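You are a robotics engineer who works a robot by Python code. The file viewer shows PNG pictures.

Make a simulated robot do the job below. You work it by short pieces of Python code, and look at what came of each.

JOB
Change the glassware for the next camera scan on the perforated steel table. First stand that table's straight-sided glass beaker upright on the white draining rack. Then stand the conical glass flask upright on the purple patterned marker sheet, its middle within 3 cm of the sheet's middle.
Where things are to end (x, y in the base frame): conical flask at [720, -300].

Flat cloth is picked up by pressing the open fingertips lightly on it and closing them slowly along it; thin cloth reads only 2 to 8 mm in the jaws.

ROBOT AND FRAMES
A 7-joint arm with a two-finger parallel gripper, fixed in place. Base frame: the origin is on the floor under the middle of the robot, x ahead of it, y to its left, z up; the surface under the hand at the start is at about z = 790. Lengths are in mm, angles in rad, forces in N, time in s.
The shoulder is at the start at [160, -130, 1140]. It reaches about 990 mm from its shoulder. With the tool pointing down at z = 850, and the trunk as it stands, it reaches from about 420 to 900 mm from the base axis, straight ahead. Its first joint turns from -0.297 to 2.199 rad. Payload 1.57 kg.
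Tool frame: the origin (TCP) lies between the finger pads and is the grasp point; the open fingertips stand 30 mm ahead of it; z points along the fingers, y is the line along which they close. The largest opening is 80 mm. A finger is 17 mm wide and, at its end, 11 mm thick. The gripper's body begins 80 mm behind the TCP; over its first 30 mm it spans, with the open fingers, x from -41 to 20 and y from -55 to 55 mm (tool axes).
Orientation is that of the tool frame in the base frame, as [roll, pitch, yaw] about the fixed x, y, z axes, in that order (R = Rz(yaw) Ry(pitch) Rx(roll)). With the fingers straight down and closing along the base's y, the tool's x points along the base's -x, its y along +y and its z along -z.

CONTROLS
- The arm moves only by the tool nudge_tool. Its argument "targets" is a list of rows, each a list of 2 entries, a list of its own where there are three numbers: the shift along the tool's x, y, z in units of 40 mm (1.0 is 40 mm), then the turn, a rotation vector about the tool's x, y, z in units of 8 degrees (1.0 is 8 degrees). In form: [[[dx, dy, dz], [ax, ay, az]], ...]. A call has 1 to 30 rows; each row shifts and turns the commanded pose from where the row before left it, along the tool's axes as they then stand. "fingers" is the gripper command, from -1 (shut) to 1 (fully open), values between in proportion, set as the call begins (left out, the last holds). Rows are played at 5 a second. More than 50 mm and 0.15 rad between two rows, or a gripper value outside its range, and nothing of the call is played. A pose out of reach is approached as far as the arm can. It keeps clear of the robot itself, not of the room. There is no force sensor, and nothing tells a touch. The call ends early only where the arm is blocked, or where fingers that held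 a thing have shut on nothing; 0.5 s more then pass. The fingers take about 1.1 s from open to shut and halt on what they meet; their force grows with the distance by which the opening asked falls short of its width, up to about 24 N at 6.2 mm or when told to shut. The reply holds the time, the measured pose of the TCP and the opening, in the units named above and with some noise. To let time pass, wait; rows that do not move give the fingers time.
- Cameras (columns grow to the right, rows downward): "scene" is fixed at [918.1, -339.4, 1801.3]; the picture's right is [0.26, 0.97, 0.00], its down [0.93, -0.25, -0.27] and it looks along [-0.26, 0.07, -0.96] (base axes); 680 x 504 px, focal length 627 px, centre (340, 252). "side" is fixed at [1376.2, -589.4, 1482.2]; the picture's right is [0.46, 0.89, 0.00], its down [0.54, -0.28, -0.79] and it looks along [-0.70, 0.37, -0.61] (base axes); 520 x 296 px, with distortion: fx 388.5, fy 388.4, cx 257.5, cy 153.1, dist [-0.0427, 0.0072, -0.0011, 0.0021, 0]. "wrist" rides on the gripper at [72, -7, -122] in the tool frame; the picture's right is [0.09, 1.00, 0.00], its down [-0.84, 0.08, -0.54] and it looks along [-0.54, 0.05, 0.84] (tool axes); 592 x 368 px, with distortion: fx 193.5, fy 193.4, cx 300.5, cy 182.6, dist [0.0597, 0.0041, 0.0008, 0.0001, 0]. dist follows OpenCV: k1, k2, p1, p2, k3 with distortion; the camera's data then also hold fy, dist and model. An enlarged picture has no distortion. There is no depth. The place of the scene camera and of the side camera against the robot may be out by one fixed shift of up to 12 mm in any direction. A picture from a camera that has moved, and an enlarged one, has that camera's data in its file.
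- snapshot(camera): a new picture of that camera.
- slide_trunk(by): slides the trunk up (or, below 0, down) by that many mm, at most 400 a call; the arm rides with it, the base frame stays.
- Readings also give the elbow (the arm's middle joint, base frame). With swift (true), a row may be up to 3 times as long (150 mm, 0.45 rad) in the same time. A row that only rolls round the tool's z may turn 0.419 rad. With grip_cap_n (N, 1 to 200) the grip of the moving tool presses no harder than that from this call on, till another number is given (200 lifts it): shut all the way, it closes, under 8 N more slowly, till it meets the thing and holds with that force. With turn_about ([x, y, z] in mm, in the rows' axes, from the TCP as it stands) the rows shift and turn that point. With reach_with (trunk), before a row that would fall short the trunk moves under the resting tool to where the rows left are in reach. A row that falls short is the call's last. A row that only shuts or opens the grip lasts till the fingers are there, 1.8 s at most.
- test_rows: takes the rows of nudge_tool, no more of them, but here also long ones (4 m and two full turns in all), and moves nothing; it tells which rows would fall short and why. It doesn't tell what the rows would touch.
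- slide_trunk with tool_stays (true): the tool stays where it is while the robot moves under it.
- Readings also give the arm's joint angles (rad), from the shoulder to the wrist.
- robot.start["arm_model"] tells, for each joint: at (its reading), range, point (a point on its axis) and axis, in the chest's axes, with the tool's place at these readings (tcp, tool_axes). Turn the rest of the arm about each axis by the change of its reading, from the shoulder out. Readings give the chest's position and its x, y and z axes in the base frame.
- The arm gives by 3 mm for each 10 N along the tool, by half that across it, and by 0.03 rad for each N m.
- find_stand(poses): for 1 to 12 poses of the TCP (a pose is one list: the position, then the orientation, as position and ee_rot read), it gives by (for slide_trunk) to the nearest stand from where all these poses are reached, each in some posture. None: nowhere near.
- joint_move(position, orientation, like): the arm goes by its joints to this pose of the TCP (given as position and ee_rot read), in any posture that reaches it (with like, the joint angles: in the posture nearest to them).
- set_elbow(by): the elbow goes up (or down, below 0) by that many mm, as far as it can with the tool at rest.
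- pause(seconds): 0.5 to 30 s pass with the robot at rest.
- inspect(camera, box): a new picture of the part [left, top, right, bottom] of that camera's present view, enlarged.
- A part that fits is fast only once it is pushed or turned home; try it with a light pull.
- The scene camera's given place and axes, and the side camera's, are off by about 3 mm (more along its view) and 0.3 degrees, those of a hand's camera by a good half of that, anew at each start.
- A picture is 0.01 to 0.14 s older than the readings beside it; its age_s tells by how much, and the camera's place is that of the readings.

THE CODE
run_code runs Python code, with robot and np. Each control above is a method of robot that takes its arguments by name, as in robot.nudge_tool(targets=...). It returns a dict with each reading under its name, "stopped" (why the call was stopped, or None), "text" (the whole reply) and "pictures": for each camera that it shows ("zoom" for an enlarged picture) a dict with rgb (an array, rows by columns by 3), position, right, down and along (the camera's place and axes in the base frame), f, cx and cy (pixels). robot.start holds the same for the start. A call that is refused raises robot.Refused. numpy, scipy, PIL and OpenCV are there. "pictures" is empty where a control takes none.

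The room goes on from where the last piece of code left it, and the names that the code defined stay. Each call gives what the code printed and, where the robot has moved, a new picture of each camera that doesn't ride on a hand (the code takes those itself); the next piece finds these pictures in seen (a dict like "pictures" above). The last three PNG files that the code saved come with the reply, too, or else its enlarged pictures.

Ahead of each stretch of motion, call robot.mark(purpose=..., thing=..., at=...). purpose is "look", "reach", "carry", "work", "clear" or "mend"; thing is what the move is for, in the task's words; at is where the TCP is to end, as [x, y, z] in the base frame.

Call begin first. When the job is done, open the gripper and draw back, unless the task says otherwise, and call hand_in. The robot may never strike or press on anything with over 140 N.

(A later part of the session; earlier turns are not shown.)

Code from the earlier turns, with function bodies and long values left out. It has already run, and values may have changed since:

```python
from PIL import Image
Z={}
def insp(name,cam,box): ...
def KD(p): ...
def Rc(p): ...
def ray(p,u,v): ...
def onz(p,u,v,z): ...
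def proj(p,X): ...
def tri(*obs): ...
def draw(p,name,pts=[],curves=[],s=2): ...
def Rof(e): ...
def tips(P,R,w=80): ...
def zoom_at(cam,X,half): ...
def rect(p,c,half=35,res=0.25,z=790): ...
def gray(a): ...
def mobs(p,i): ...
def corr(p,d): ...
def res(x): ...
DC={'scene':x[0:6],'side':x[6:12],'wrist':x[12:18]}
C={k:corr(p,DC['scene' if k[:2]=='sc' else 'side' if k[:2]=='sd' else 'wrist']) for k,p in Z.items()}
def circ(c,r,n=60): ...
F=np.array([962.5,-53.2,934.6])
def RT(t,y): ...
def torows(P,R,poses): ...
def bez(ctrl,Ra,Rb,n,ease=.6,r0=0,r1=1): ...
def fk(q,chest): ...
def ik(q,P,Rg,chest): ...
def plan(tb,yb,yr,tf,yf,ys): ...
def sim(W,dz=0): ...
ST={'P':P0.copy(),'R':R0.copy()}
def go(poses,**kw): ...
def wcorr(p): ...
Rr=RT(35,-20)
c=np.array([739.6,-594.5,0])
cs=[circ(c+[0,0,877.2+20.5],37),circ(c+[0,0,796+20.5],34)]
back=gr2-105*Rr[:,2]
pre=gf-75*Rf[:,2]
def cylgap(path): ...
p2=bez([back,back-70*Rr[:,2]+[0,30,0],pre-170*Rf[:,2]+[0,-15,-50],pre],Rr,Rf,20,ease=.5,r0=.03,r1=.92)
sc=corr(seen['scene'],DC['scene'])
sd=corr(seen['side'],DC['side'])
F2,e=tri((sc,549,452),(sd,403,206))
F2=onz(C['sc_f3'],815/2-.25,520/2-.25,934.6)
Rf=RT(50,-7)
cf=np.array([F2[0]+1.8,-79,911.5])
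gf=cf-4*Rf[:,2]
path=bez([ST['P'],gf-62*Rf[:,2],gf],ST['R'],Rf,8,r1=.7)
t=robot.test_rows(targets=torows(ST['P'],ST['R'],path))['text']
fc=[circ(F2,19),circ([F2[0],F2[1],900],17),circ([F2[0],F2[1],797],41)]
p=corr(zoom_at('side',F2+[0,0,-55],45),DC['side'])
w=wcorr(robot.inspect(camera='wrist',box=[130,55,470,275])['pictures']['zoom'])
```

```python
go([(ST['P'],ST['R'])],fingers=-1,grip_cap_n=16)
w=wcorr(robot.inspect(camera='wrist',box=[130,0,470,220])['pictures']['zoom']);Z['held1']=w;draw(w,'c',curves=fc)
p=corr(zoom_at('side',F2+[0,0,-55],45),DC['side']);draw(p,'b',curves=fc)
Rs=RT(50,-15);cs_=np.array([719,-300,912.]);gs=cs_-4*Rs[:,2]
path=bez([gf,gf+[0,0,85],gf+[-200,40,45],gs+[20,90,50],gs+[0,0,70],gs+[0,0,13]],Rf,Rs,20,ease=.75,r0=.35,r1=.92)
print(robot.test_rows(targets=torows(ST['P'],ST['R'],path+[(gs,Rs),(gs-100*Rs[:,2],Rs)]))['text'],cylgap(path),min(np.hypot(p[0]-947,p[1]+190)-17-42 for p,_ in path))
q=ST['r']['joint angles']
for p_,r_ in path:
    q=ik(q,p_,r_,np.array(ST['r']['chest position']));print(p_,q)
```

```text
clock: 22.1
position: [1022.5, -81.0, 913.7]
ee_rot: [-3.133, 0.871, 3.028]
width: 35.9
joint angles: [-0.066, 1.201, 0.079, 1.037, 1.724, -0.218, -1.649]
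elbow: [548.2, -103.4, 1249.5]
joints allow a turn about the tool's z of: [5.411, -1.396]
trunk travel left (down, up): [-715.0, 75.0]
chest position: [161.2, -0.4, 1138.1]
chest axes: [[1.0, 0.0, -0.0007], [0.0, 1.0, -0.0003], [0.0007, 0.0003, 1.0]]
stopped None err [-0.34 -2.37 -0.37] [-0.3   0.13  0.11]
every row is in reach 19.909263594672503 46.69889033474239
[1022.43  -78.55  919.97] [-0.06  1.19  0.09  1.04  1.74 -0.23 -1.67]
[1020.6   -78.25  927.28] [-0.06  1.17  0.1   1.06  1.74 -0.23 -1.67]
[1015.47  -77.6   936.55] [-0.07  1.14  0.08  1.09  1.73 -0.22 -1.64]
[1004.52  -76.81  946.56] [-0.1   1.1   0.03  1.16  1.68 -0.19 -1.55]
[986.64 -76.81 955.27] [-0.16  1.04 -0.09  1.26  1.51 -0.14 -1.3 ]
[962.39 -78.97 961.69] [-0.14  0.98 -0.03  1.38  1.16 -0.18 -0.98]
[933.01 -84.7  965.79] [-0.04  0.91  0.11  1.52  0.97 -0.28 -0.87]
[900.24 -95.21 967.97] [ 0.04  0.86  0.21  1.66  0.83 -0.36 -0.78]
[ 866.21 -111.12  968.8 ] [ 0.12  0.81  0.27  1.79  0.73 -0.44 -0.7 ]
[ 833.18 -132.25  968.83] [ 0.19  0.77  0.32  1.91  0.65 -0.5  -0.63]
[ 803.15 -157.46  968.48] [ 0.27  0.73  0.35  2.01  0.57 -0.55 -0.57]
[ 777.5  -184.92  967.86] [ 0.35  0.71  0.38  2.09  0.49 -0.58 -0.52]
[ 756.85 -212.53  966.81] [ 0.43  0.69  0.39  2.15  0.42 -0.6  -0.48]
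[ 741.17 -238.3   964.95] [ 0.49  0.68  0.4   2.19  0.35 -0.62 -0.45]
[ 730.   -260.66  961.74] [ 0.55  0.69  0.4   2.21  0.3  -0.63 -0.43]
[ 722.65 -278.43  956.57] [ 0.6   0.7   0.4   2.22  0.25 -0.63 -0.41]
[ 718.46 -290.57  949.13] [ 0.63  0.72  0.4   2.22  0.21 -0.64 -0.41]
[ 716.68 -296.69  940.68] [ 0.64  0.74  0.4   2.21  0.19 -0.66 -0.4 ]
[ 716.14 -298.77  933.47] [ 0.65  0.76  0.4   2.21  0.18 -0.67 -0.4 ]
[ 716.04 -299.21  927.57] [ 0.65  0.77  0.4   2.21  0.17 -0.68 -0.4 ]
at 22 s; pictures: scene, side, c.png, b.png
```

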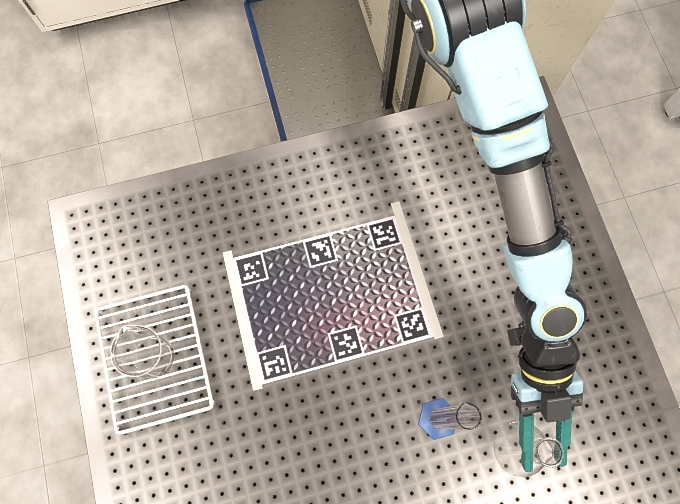

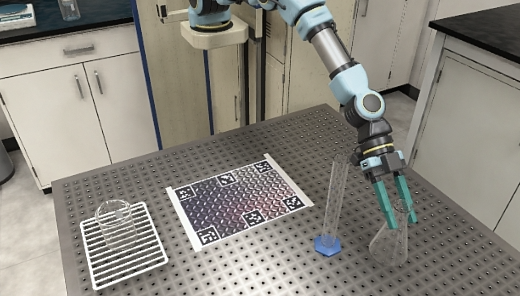

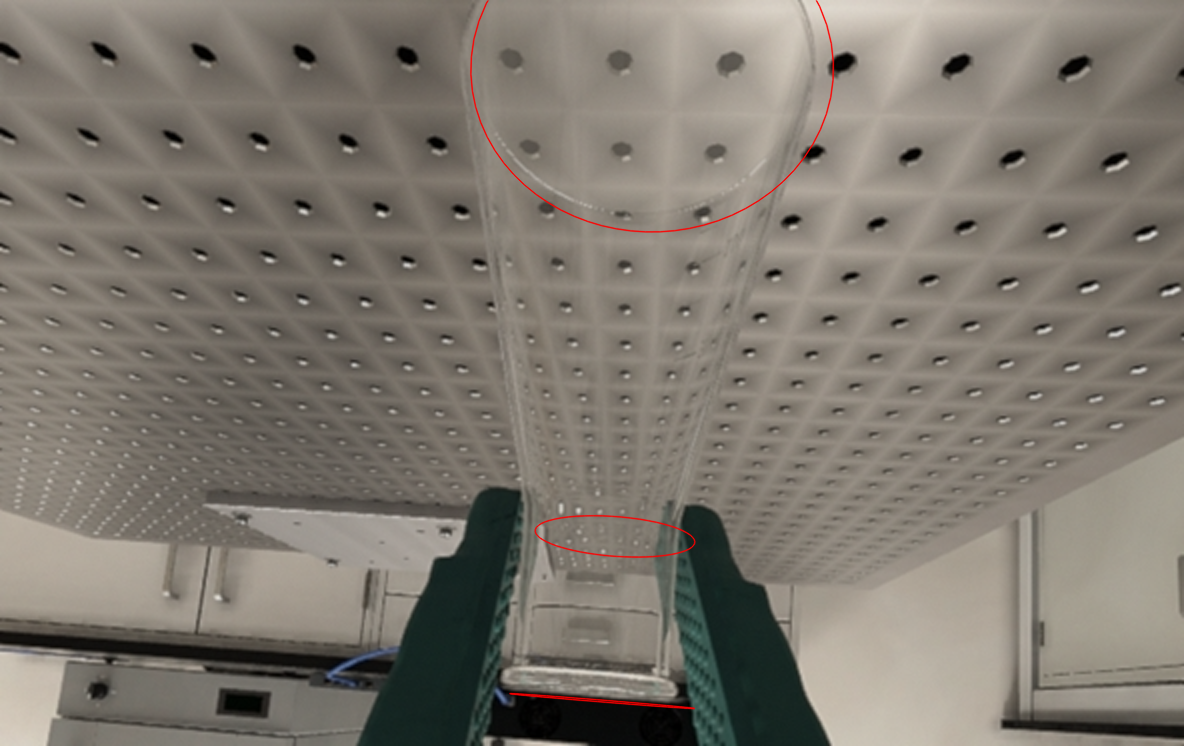

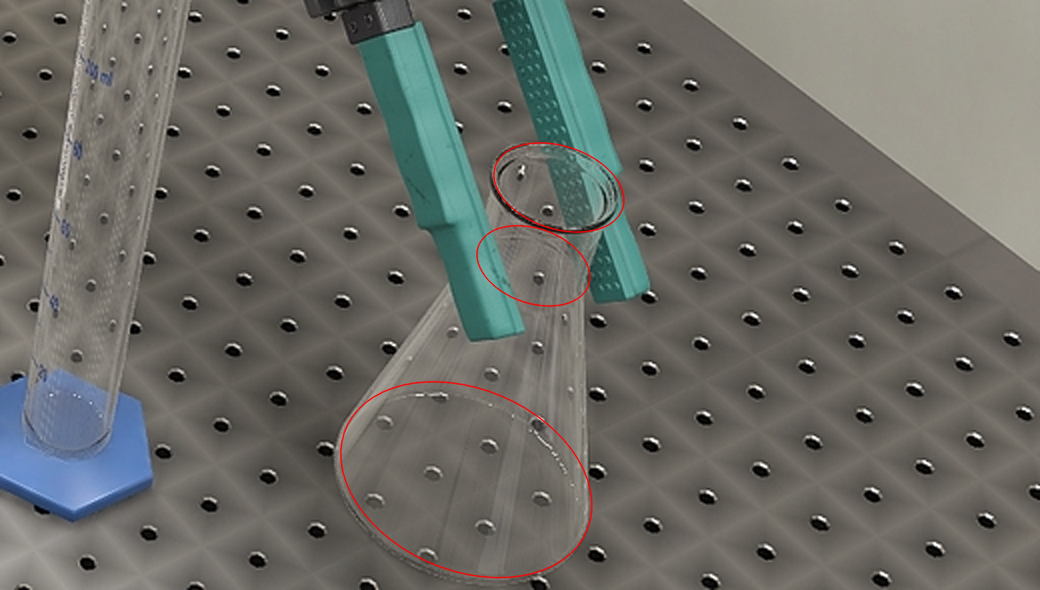

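```python
path=bez([gf,gf+[0,0,85],gf+[-215,55,40],gs+[15,95,45],gs+[0,0,70],gs+[0,0,13]],Rf,Rs,20,ease=.75,r0=.35,r1=.92)
t=robot.test_rows(targets=torows(ST['P'],ST['R'],path))['text'];print(t,cylgap(path));assert 'every row' in t
robot.mark(purpose='carry',thing='conical glass flask',at=gs.tolist())
go(path)
w=wcorr(robot.inspect(camera='wrist',box=[130,0,470,220])['pictures']['zoom'])
Image.fromarray(np.vstack([Z['held1']['rgb'],w['rgb']])).resize((1184,1492),Image.LANCZOS).save('a.png')
S=np.array([718,-298.7,0]);fc=[circ(S+[0,0,934.6+13],19),circ(S+[0,0,797+13],41)]
p=corr(zoom_at('side',S+[0,0,875],42),DC['side']);draw(p,'b',curves=fc)
p=corr(zoom_at('scene',S+[0,0,875],55),DC['scene']);draw(p,'c',curves=fc)
```

```text
every row is in reach 25.430233861935065
clock: 26.5
position: [715.8, -301.8, 927.5]
ee_rot: [3.141, 0.87, 2.883]
width: 35.9
joint angles: [0.681, 0.784, 0.435, 2.206, 0.185, -0.682, -0.442]
elbow: [409.9, -310.9, 1399.5]
joints allow a turn about the tool's z of: [4.363, -3.665]
trunk travel left (down, up): [-715.0, 75.0]
chest position: [161.0, -0.9, 1137.9]
chest axes: [[1.0, 0.0, -0.0006], [0.0, 1.0, 0.0001], [0.0006, -0.0001, 1.0]]
stopped None err [-0.24 -2.59 -0.07] [0.06 0.14 0.21]
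at 26 s; pictures: scene, side, a.png, b.png, c.png
```

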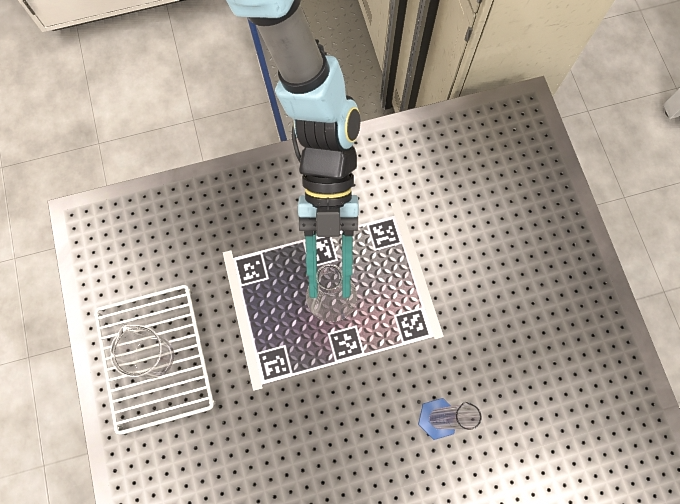

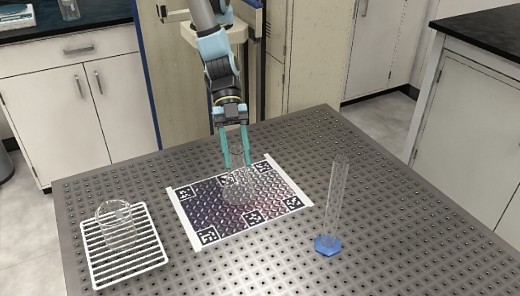

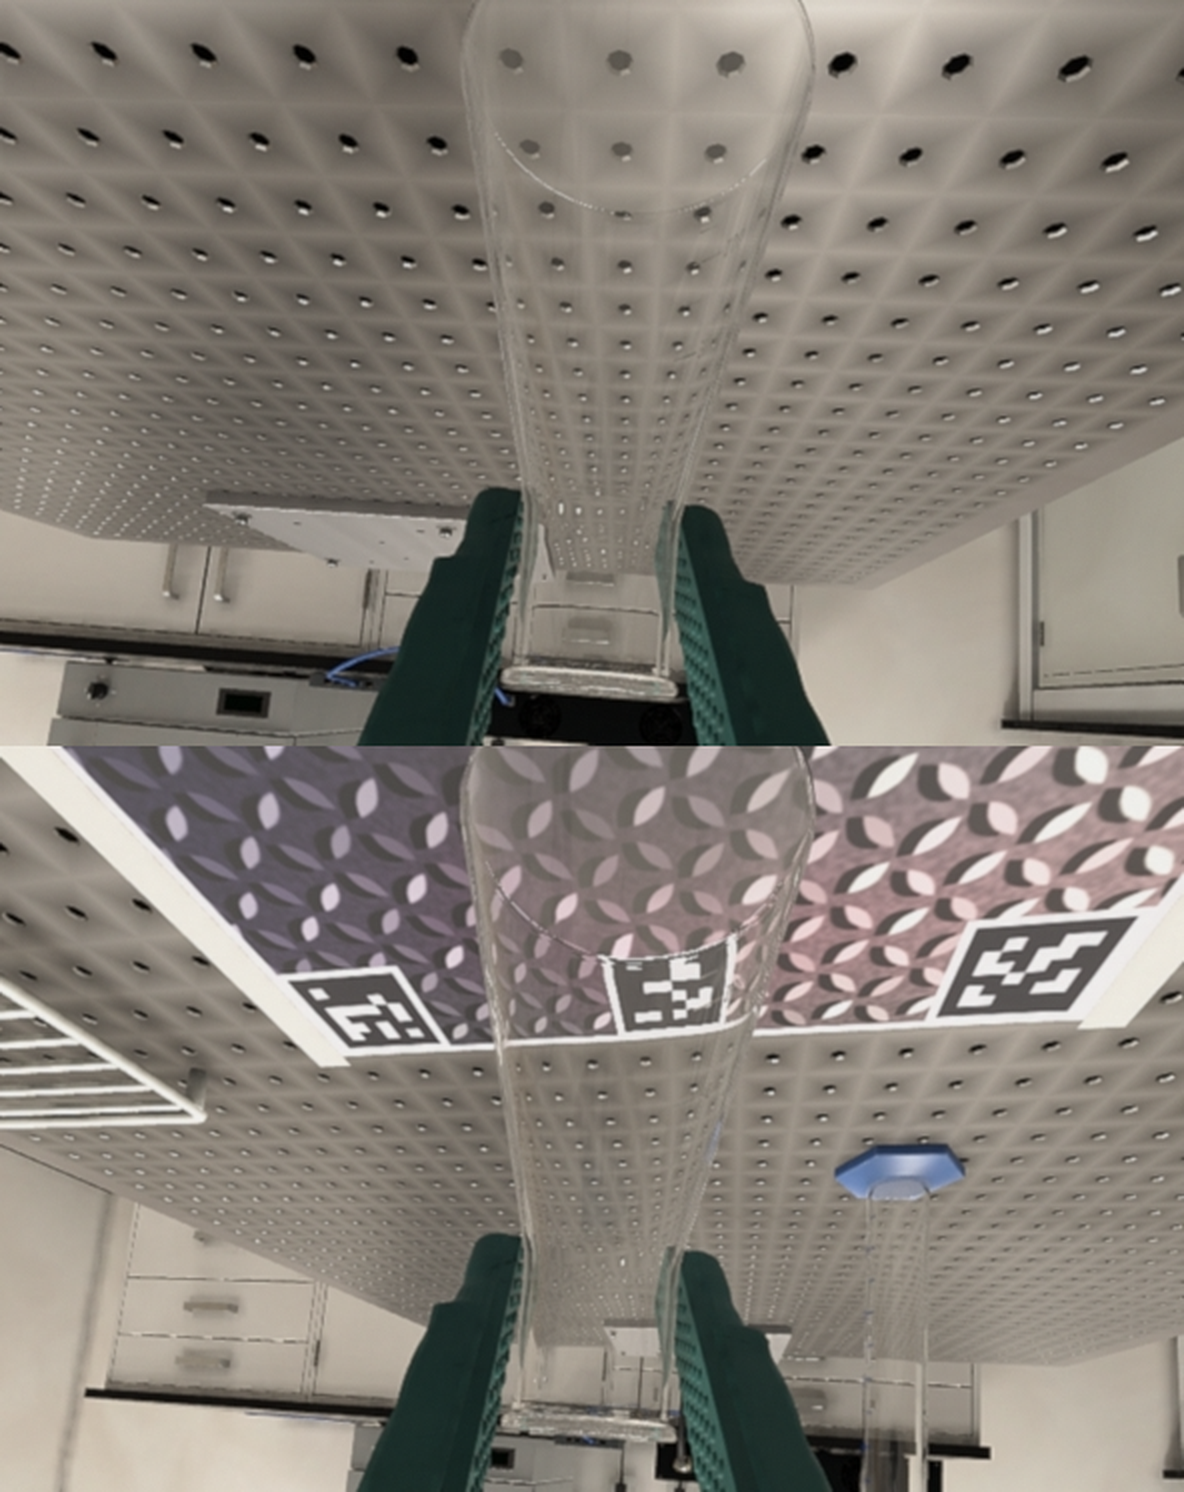

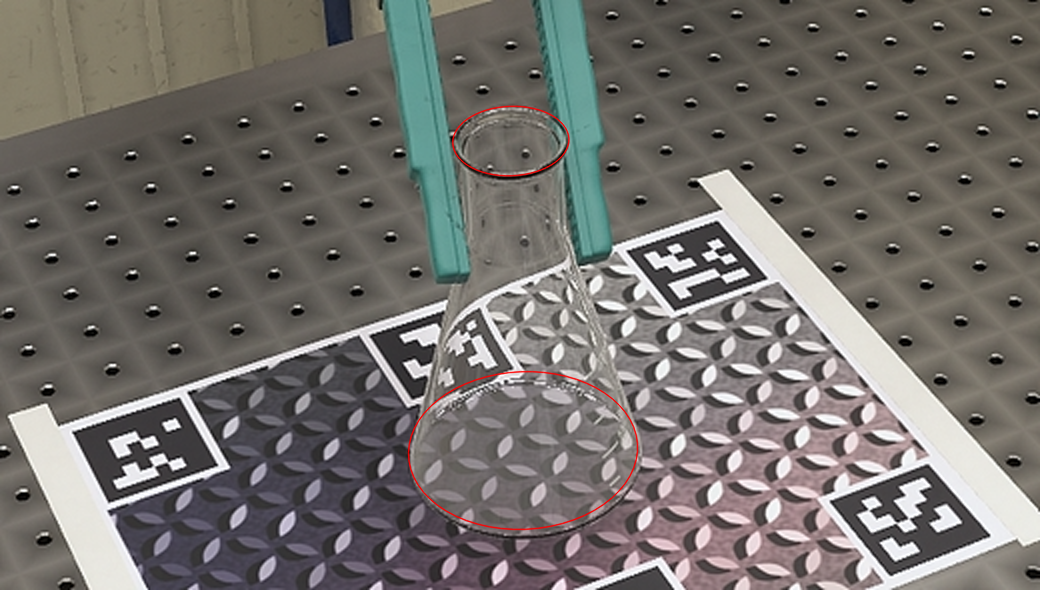

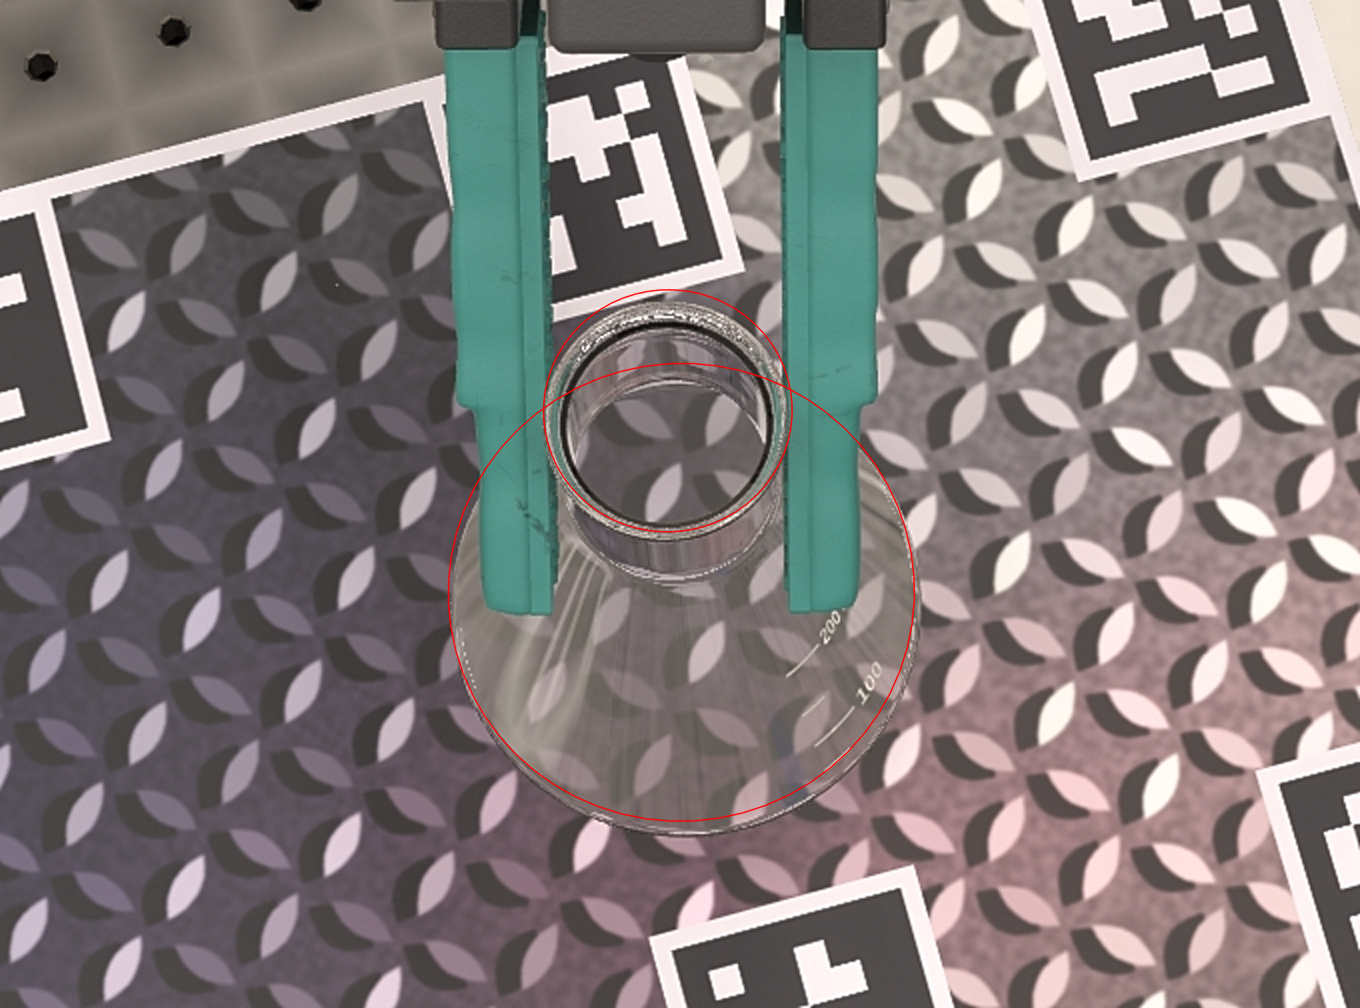

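```python
gs2=gs+[0,0,-1.5]
robot.mark(purpose='carry',thing='conical glass flask',at=gs2.tolist())
a=ST['P'];f0=fk(ST['r']['joint angles'],np.array(ST['r']['chest position']))[0]
go([(a+(gs2-a)*u,Rs) for u in(.35,.68,.9,1)])
print(fk(ST['r']['joint angles'],np.array(ST['r']['chest position']))[0]-f0)
fc=[circ(S+[1.5,0,934.9],19),circ(S+[1.5,0,797],41)]
p=corr(zoom_at('side',S+[0,0,865],42),DC['side']);draw(p,'b',curves=fc)
```

```text
clock: 27.5
position: [715.3, -300.0, 913.6]
ee_rot: [3.141, 0.87, 2.883]
width: 35.9
joint angles: [0.675, 0.82, 0.428, 2.201, 0.173, -0.712, -0.44]
elbow: [419.0, -318.5, 1388.9]
joints allow a turn about the tool's z of: [4.189, -3.665]
trunk travel left (down, up): [-715.0, 75.0]
chest position: [161.0, -0.9, 1137.9]
chest axes: [[1.0, 0.0, -0.0006], [0.0, 1.0, 0.0001], [0.0006, -0.0001, 1.0]]
stopped None err [-0.74 -0.79  0.53] [0.06 0.14 0.21]
[ -0.56   1.04 -13.94]
at 28 s; pictures: scene, side, b.png
```

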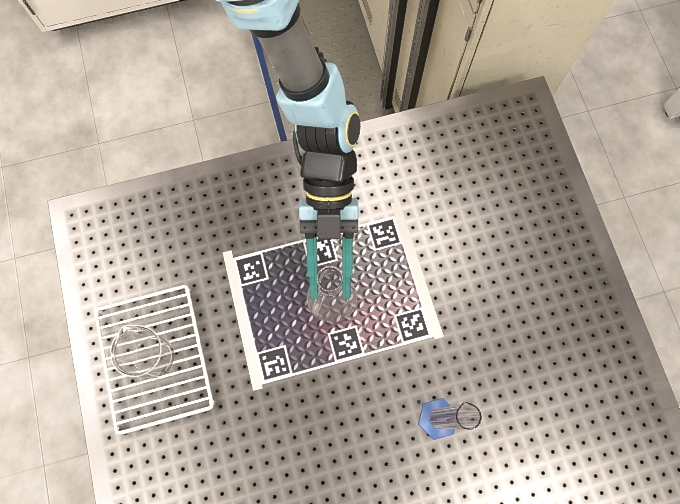

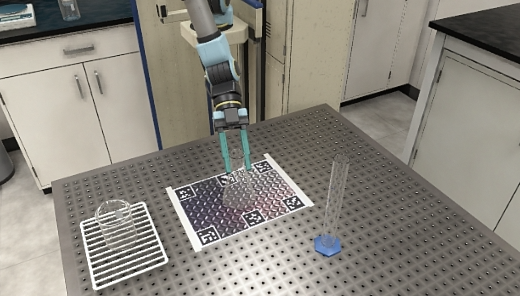

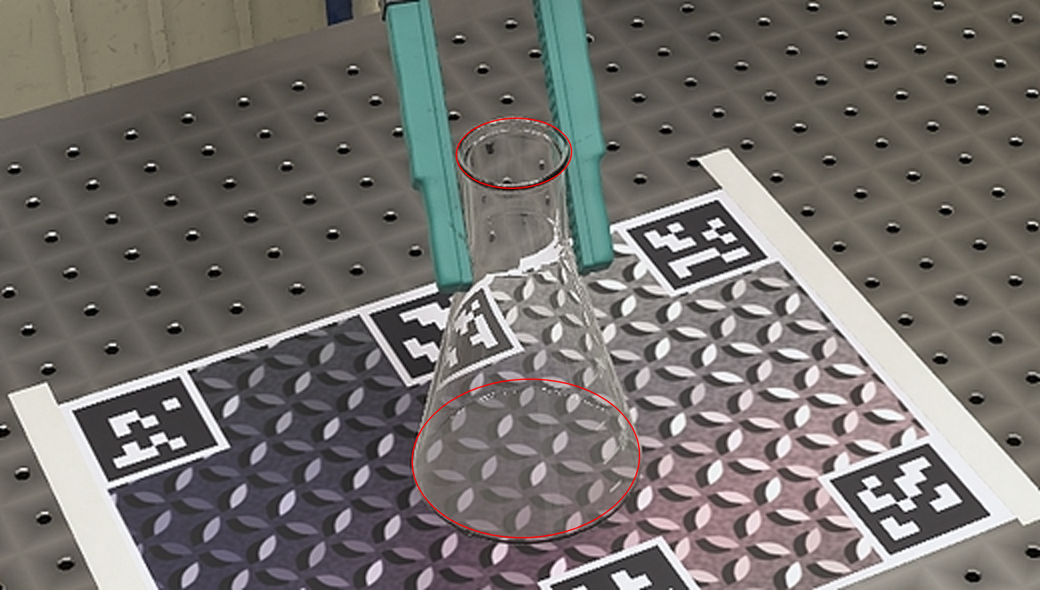

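```python
end=gs2-95*Rs[:,2]+[0,0,95]
path=bez([gs2,gs2-85*Rs[:,2],end],Rs,Rs,8,ease=.7)
t=robot.test_rows(targets=torows(ST['P'],ST['R'],path))['text'];print(t);assert 'every row' in t
robot.mark(purpose='clear',thing='conical glass flask',at=end.tolist())
go([(ST['P'],ST['R'])]+path,fingers=1)
p=corr(zoom_at('side',S+[0,0,865],42),DC['side']);draw(p,'a',curves=fc)
p=corr(zoom_at('scene',S+[0,0,830],110),DC['scene']);draw(p,'b',curves=fc,pts=[S+[0,0,791]])
p=corr(zoom_at('side',c+[0,0,840],50),DC['side']);draw(p,'c',curves=cs)
```

```text
every row is in reach
clock: 30.6
position: [647.1, -279.6, 1070.7]
ee_rot: [-3.14, 0.87, 2.883]
width: 79.6
joint angles: [0.791, 0.3, 0.529, 2.414, 0.202, -0.417, -0.314]
elbow: [277.1, -225.1, 1515.1]
joints allow a turn about the tool's z of: [5.061, -3.491]
trunk travel left (down, up): [-715.0, 75.0]
chest position: [160.9, -0.7, 1138.0]
chest axes: [[1.0, 0.0, -0.0004], [0.0, 1.0, 0.0], [0.0004, 0.0, 1.0]]
stopped None err [1.35 0.77 1.56] [-0.02  0.16  0.11]
at 31 s; pictures: scene, side, a.png, b.png, c.png
```

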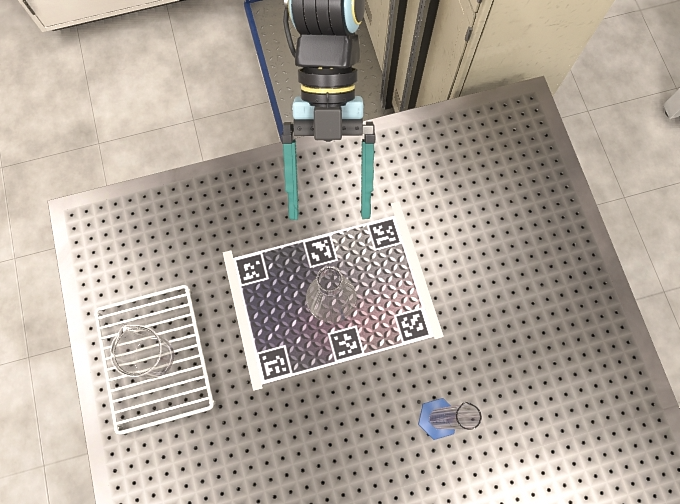

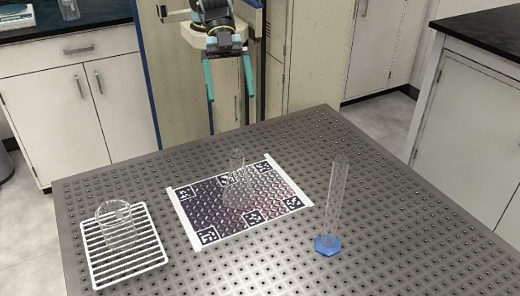

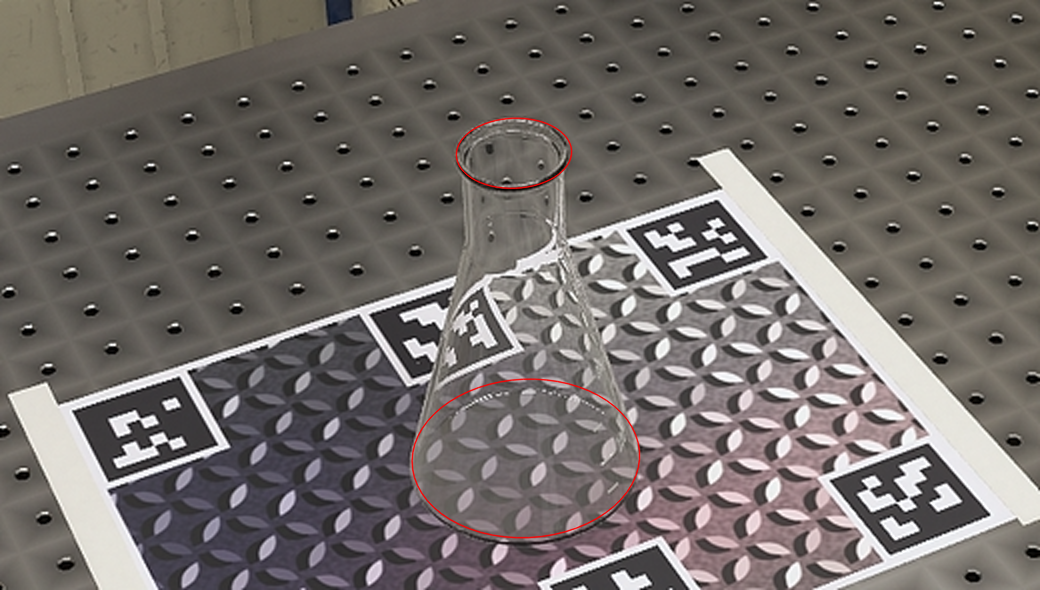

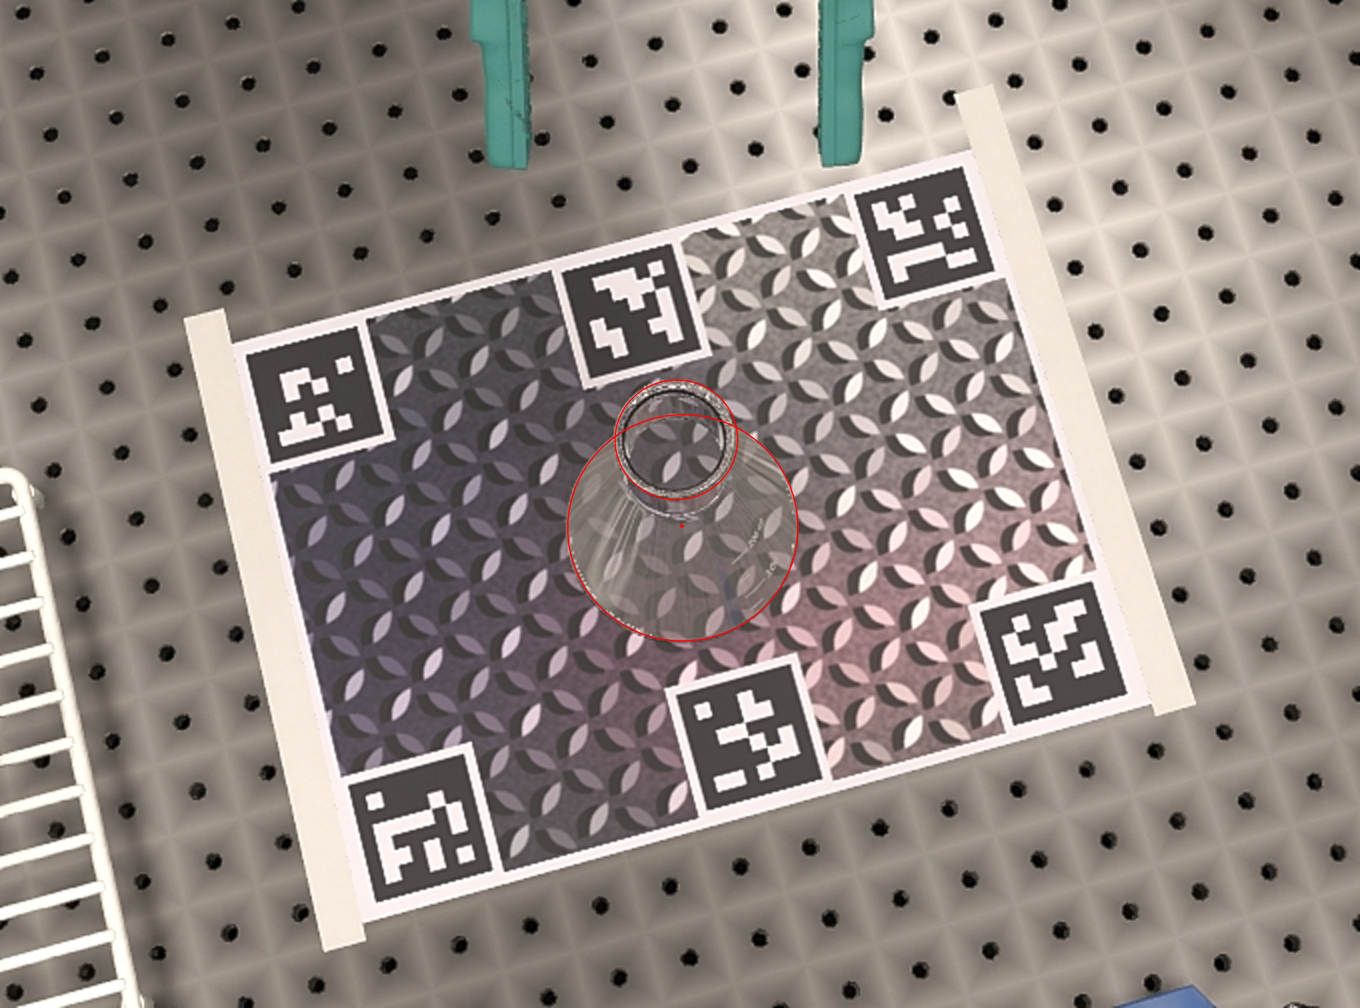

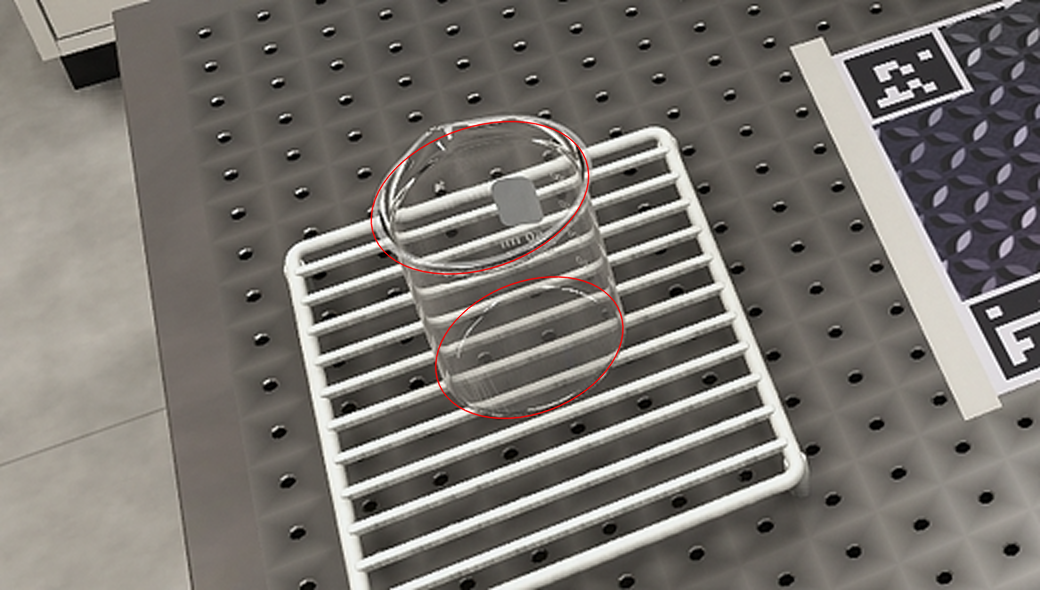

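Request:
hand_in()

```text
Handed in.
```

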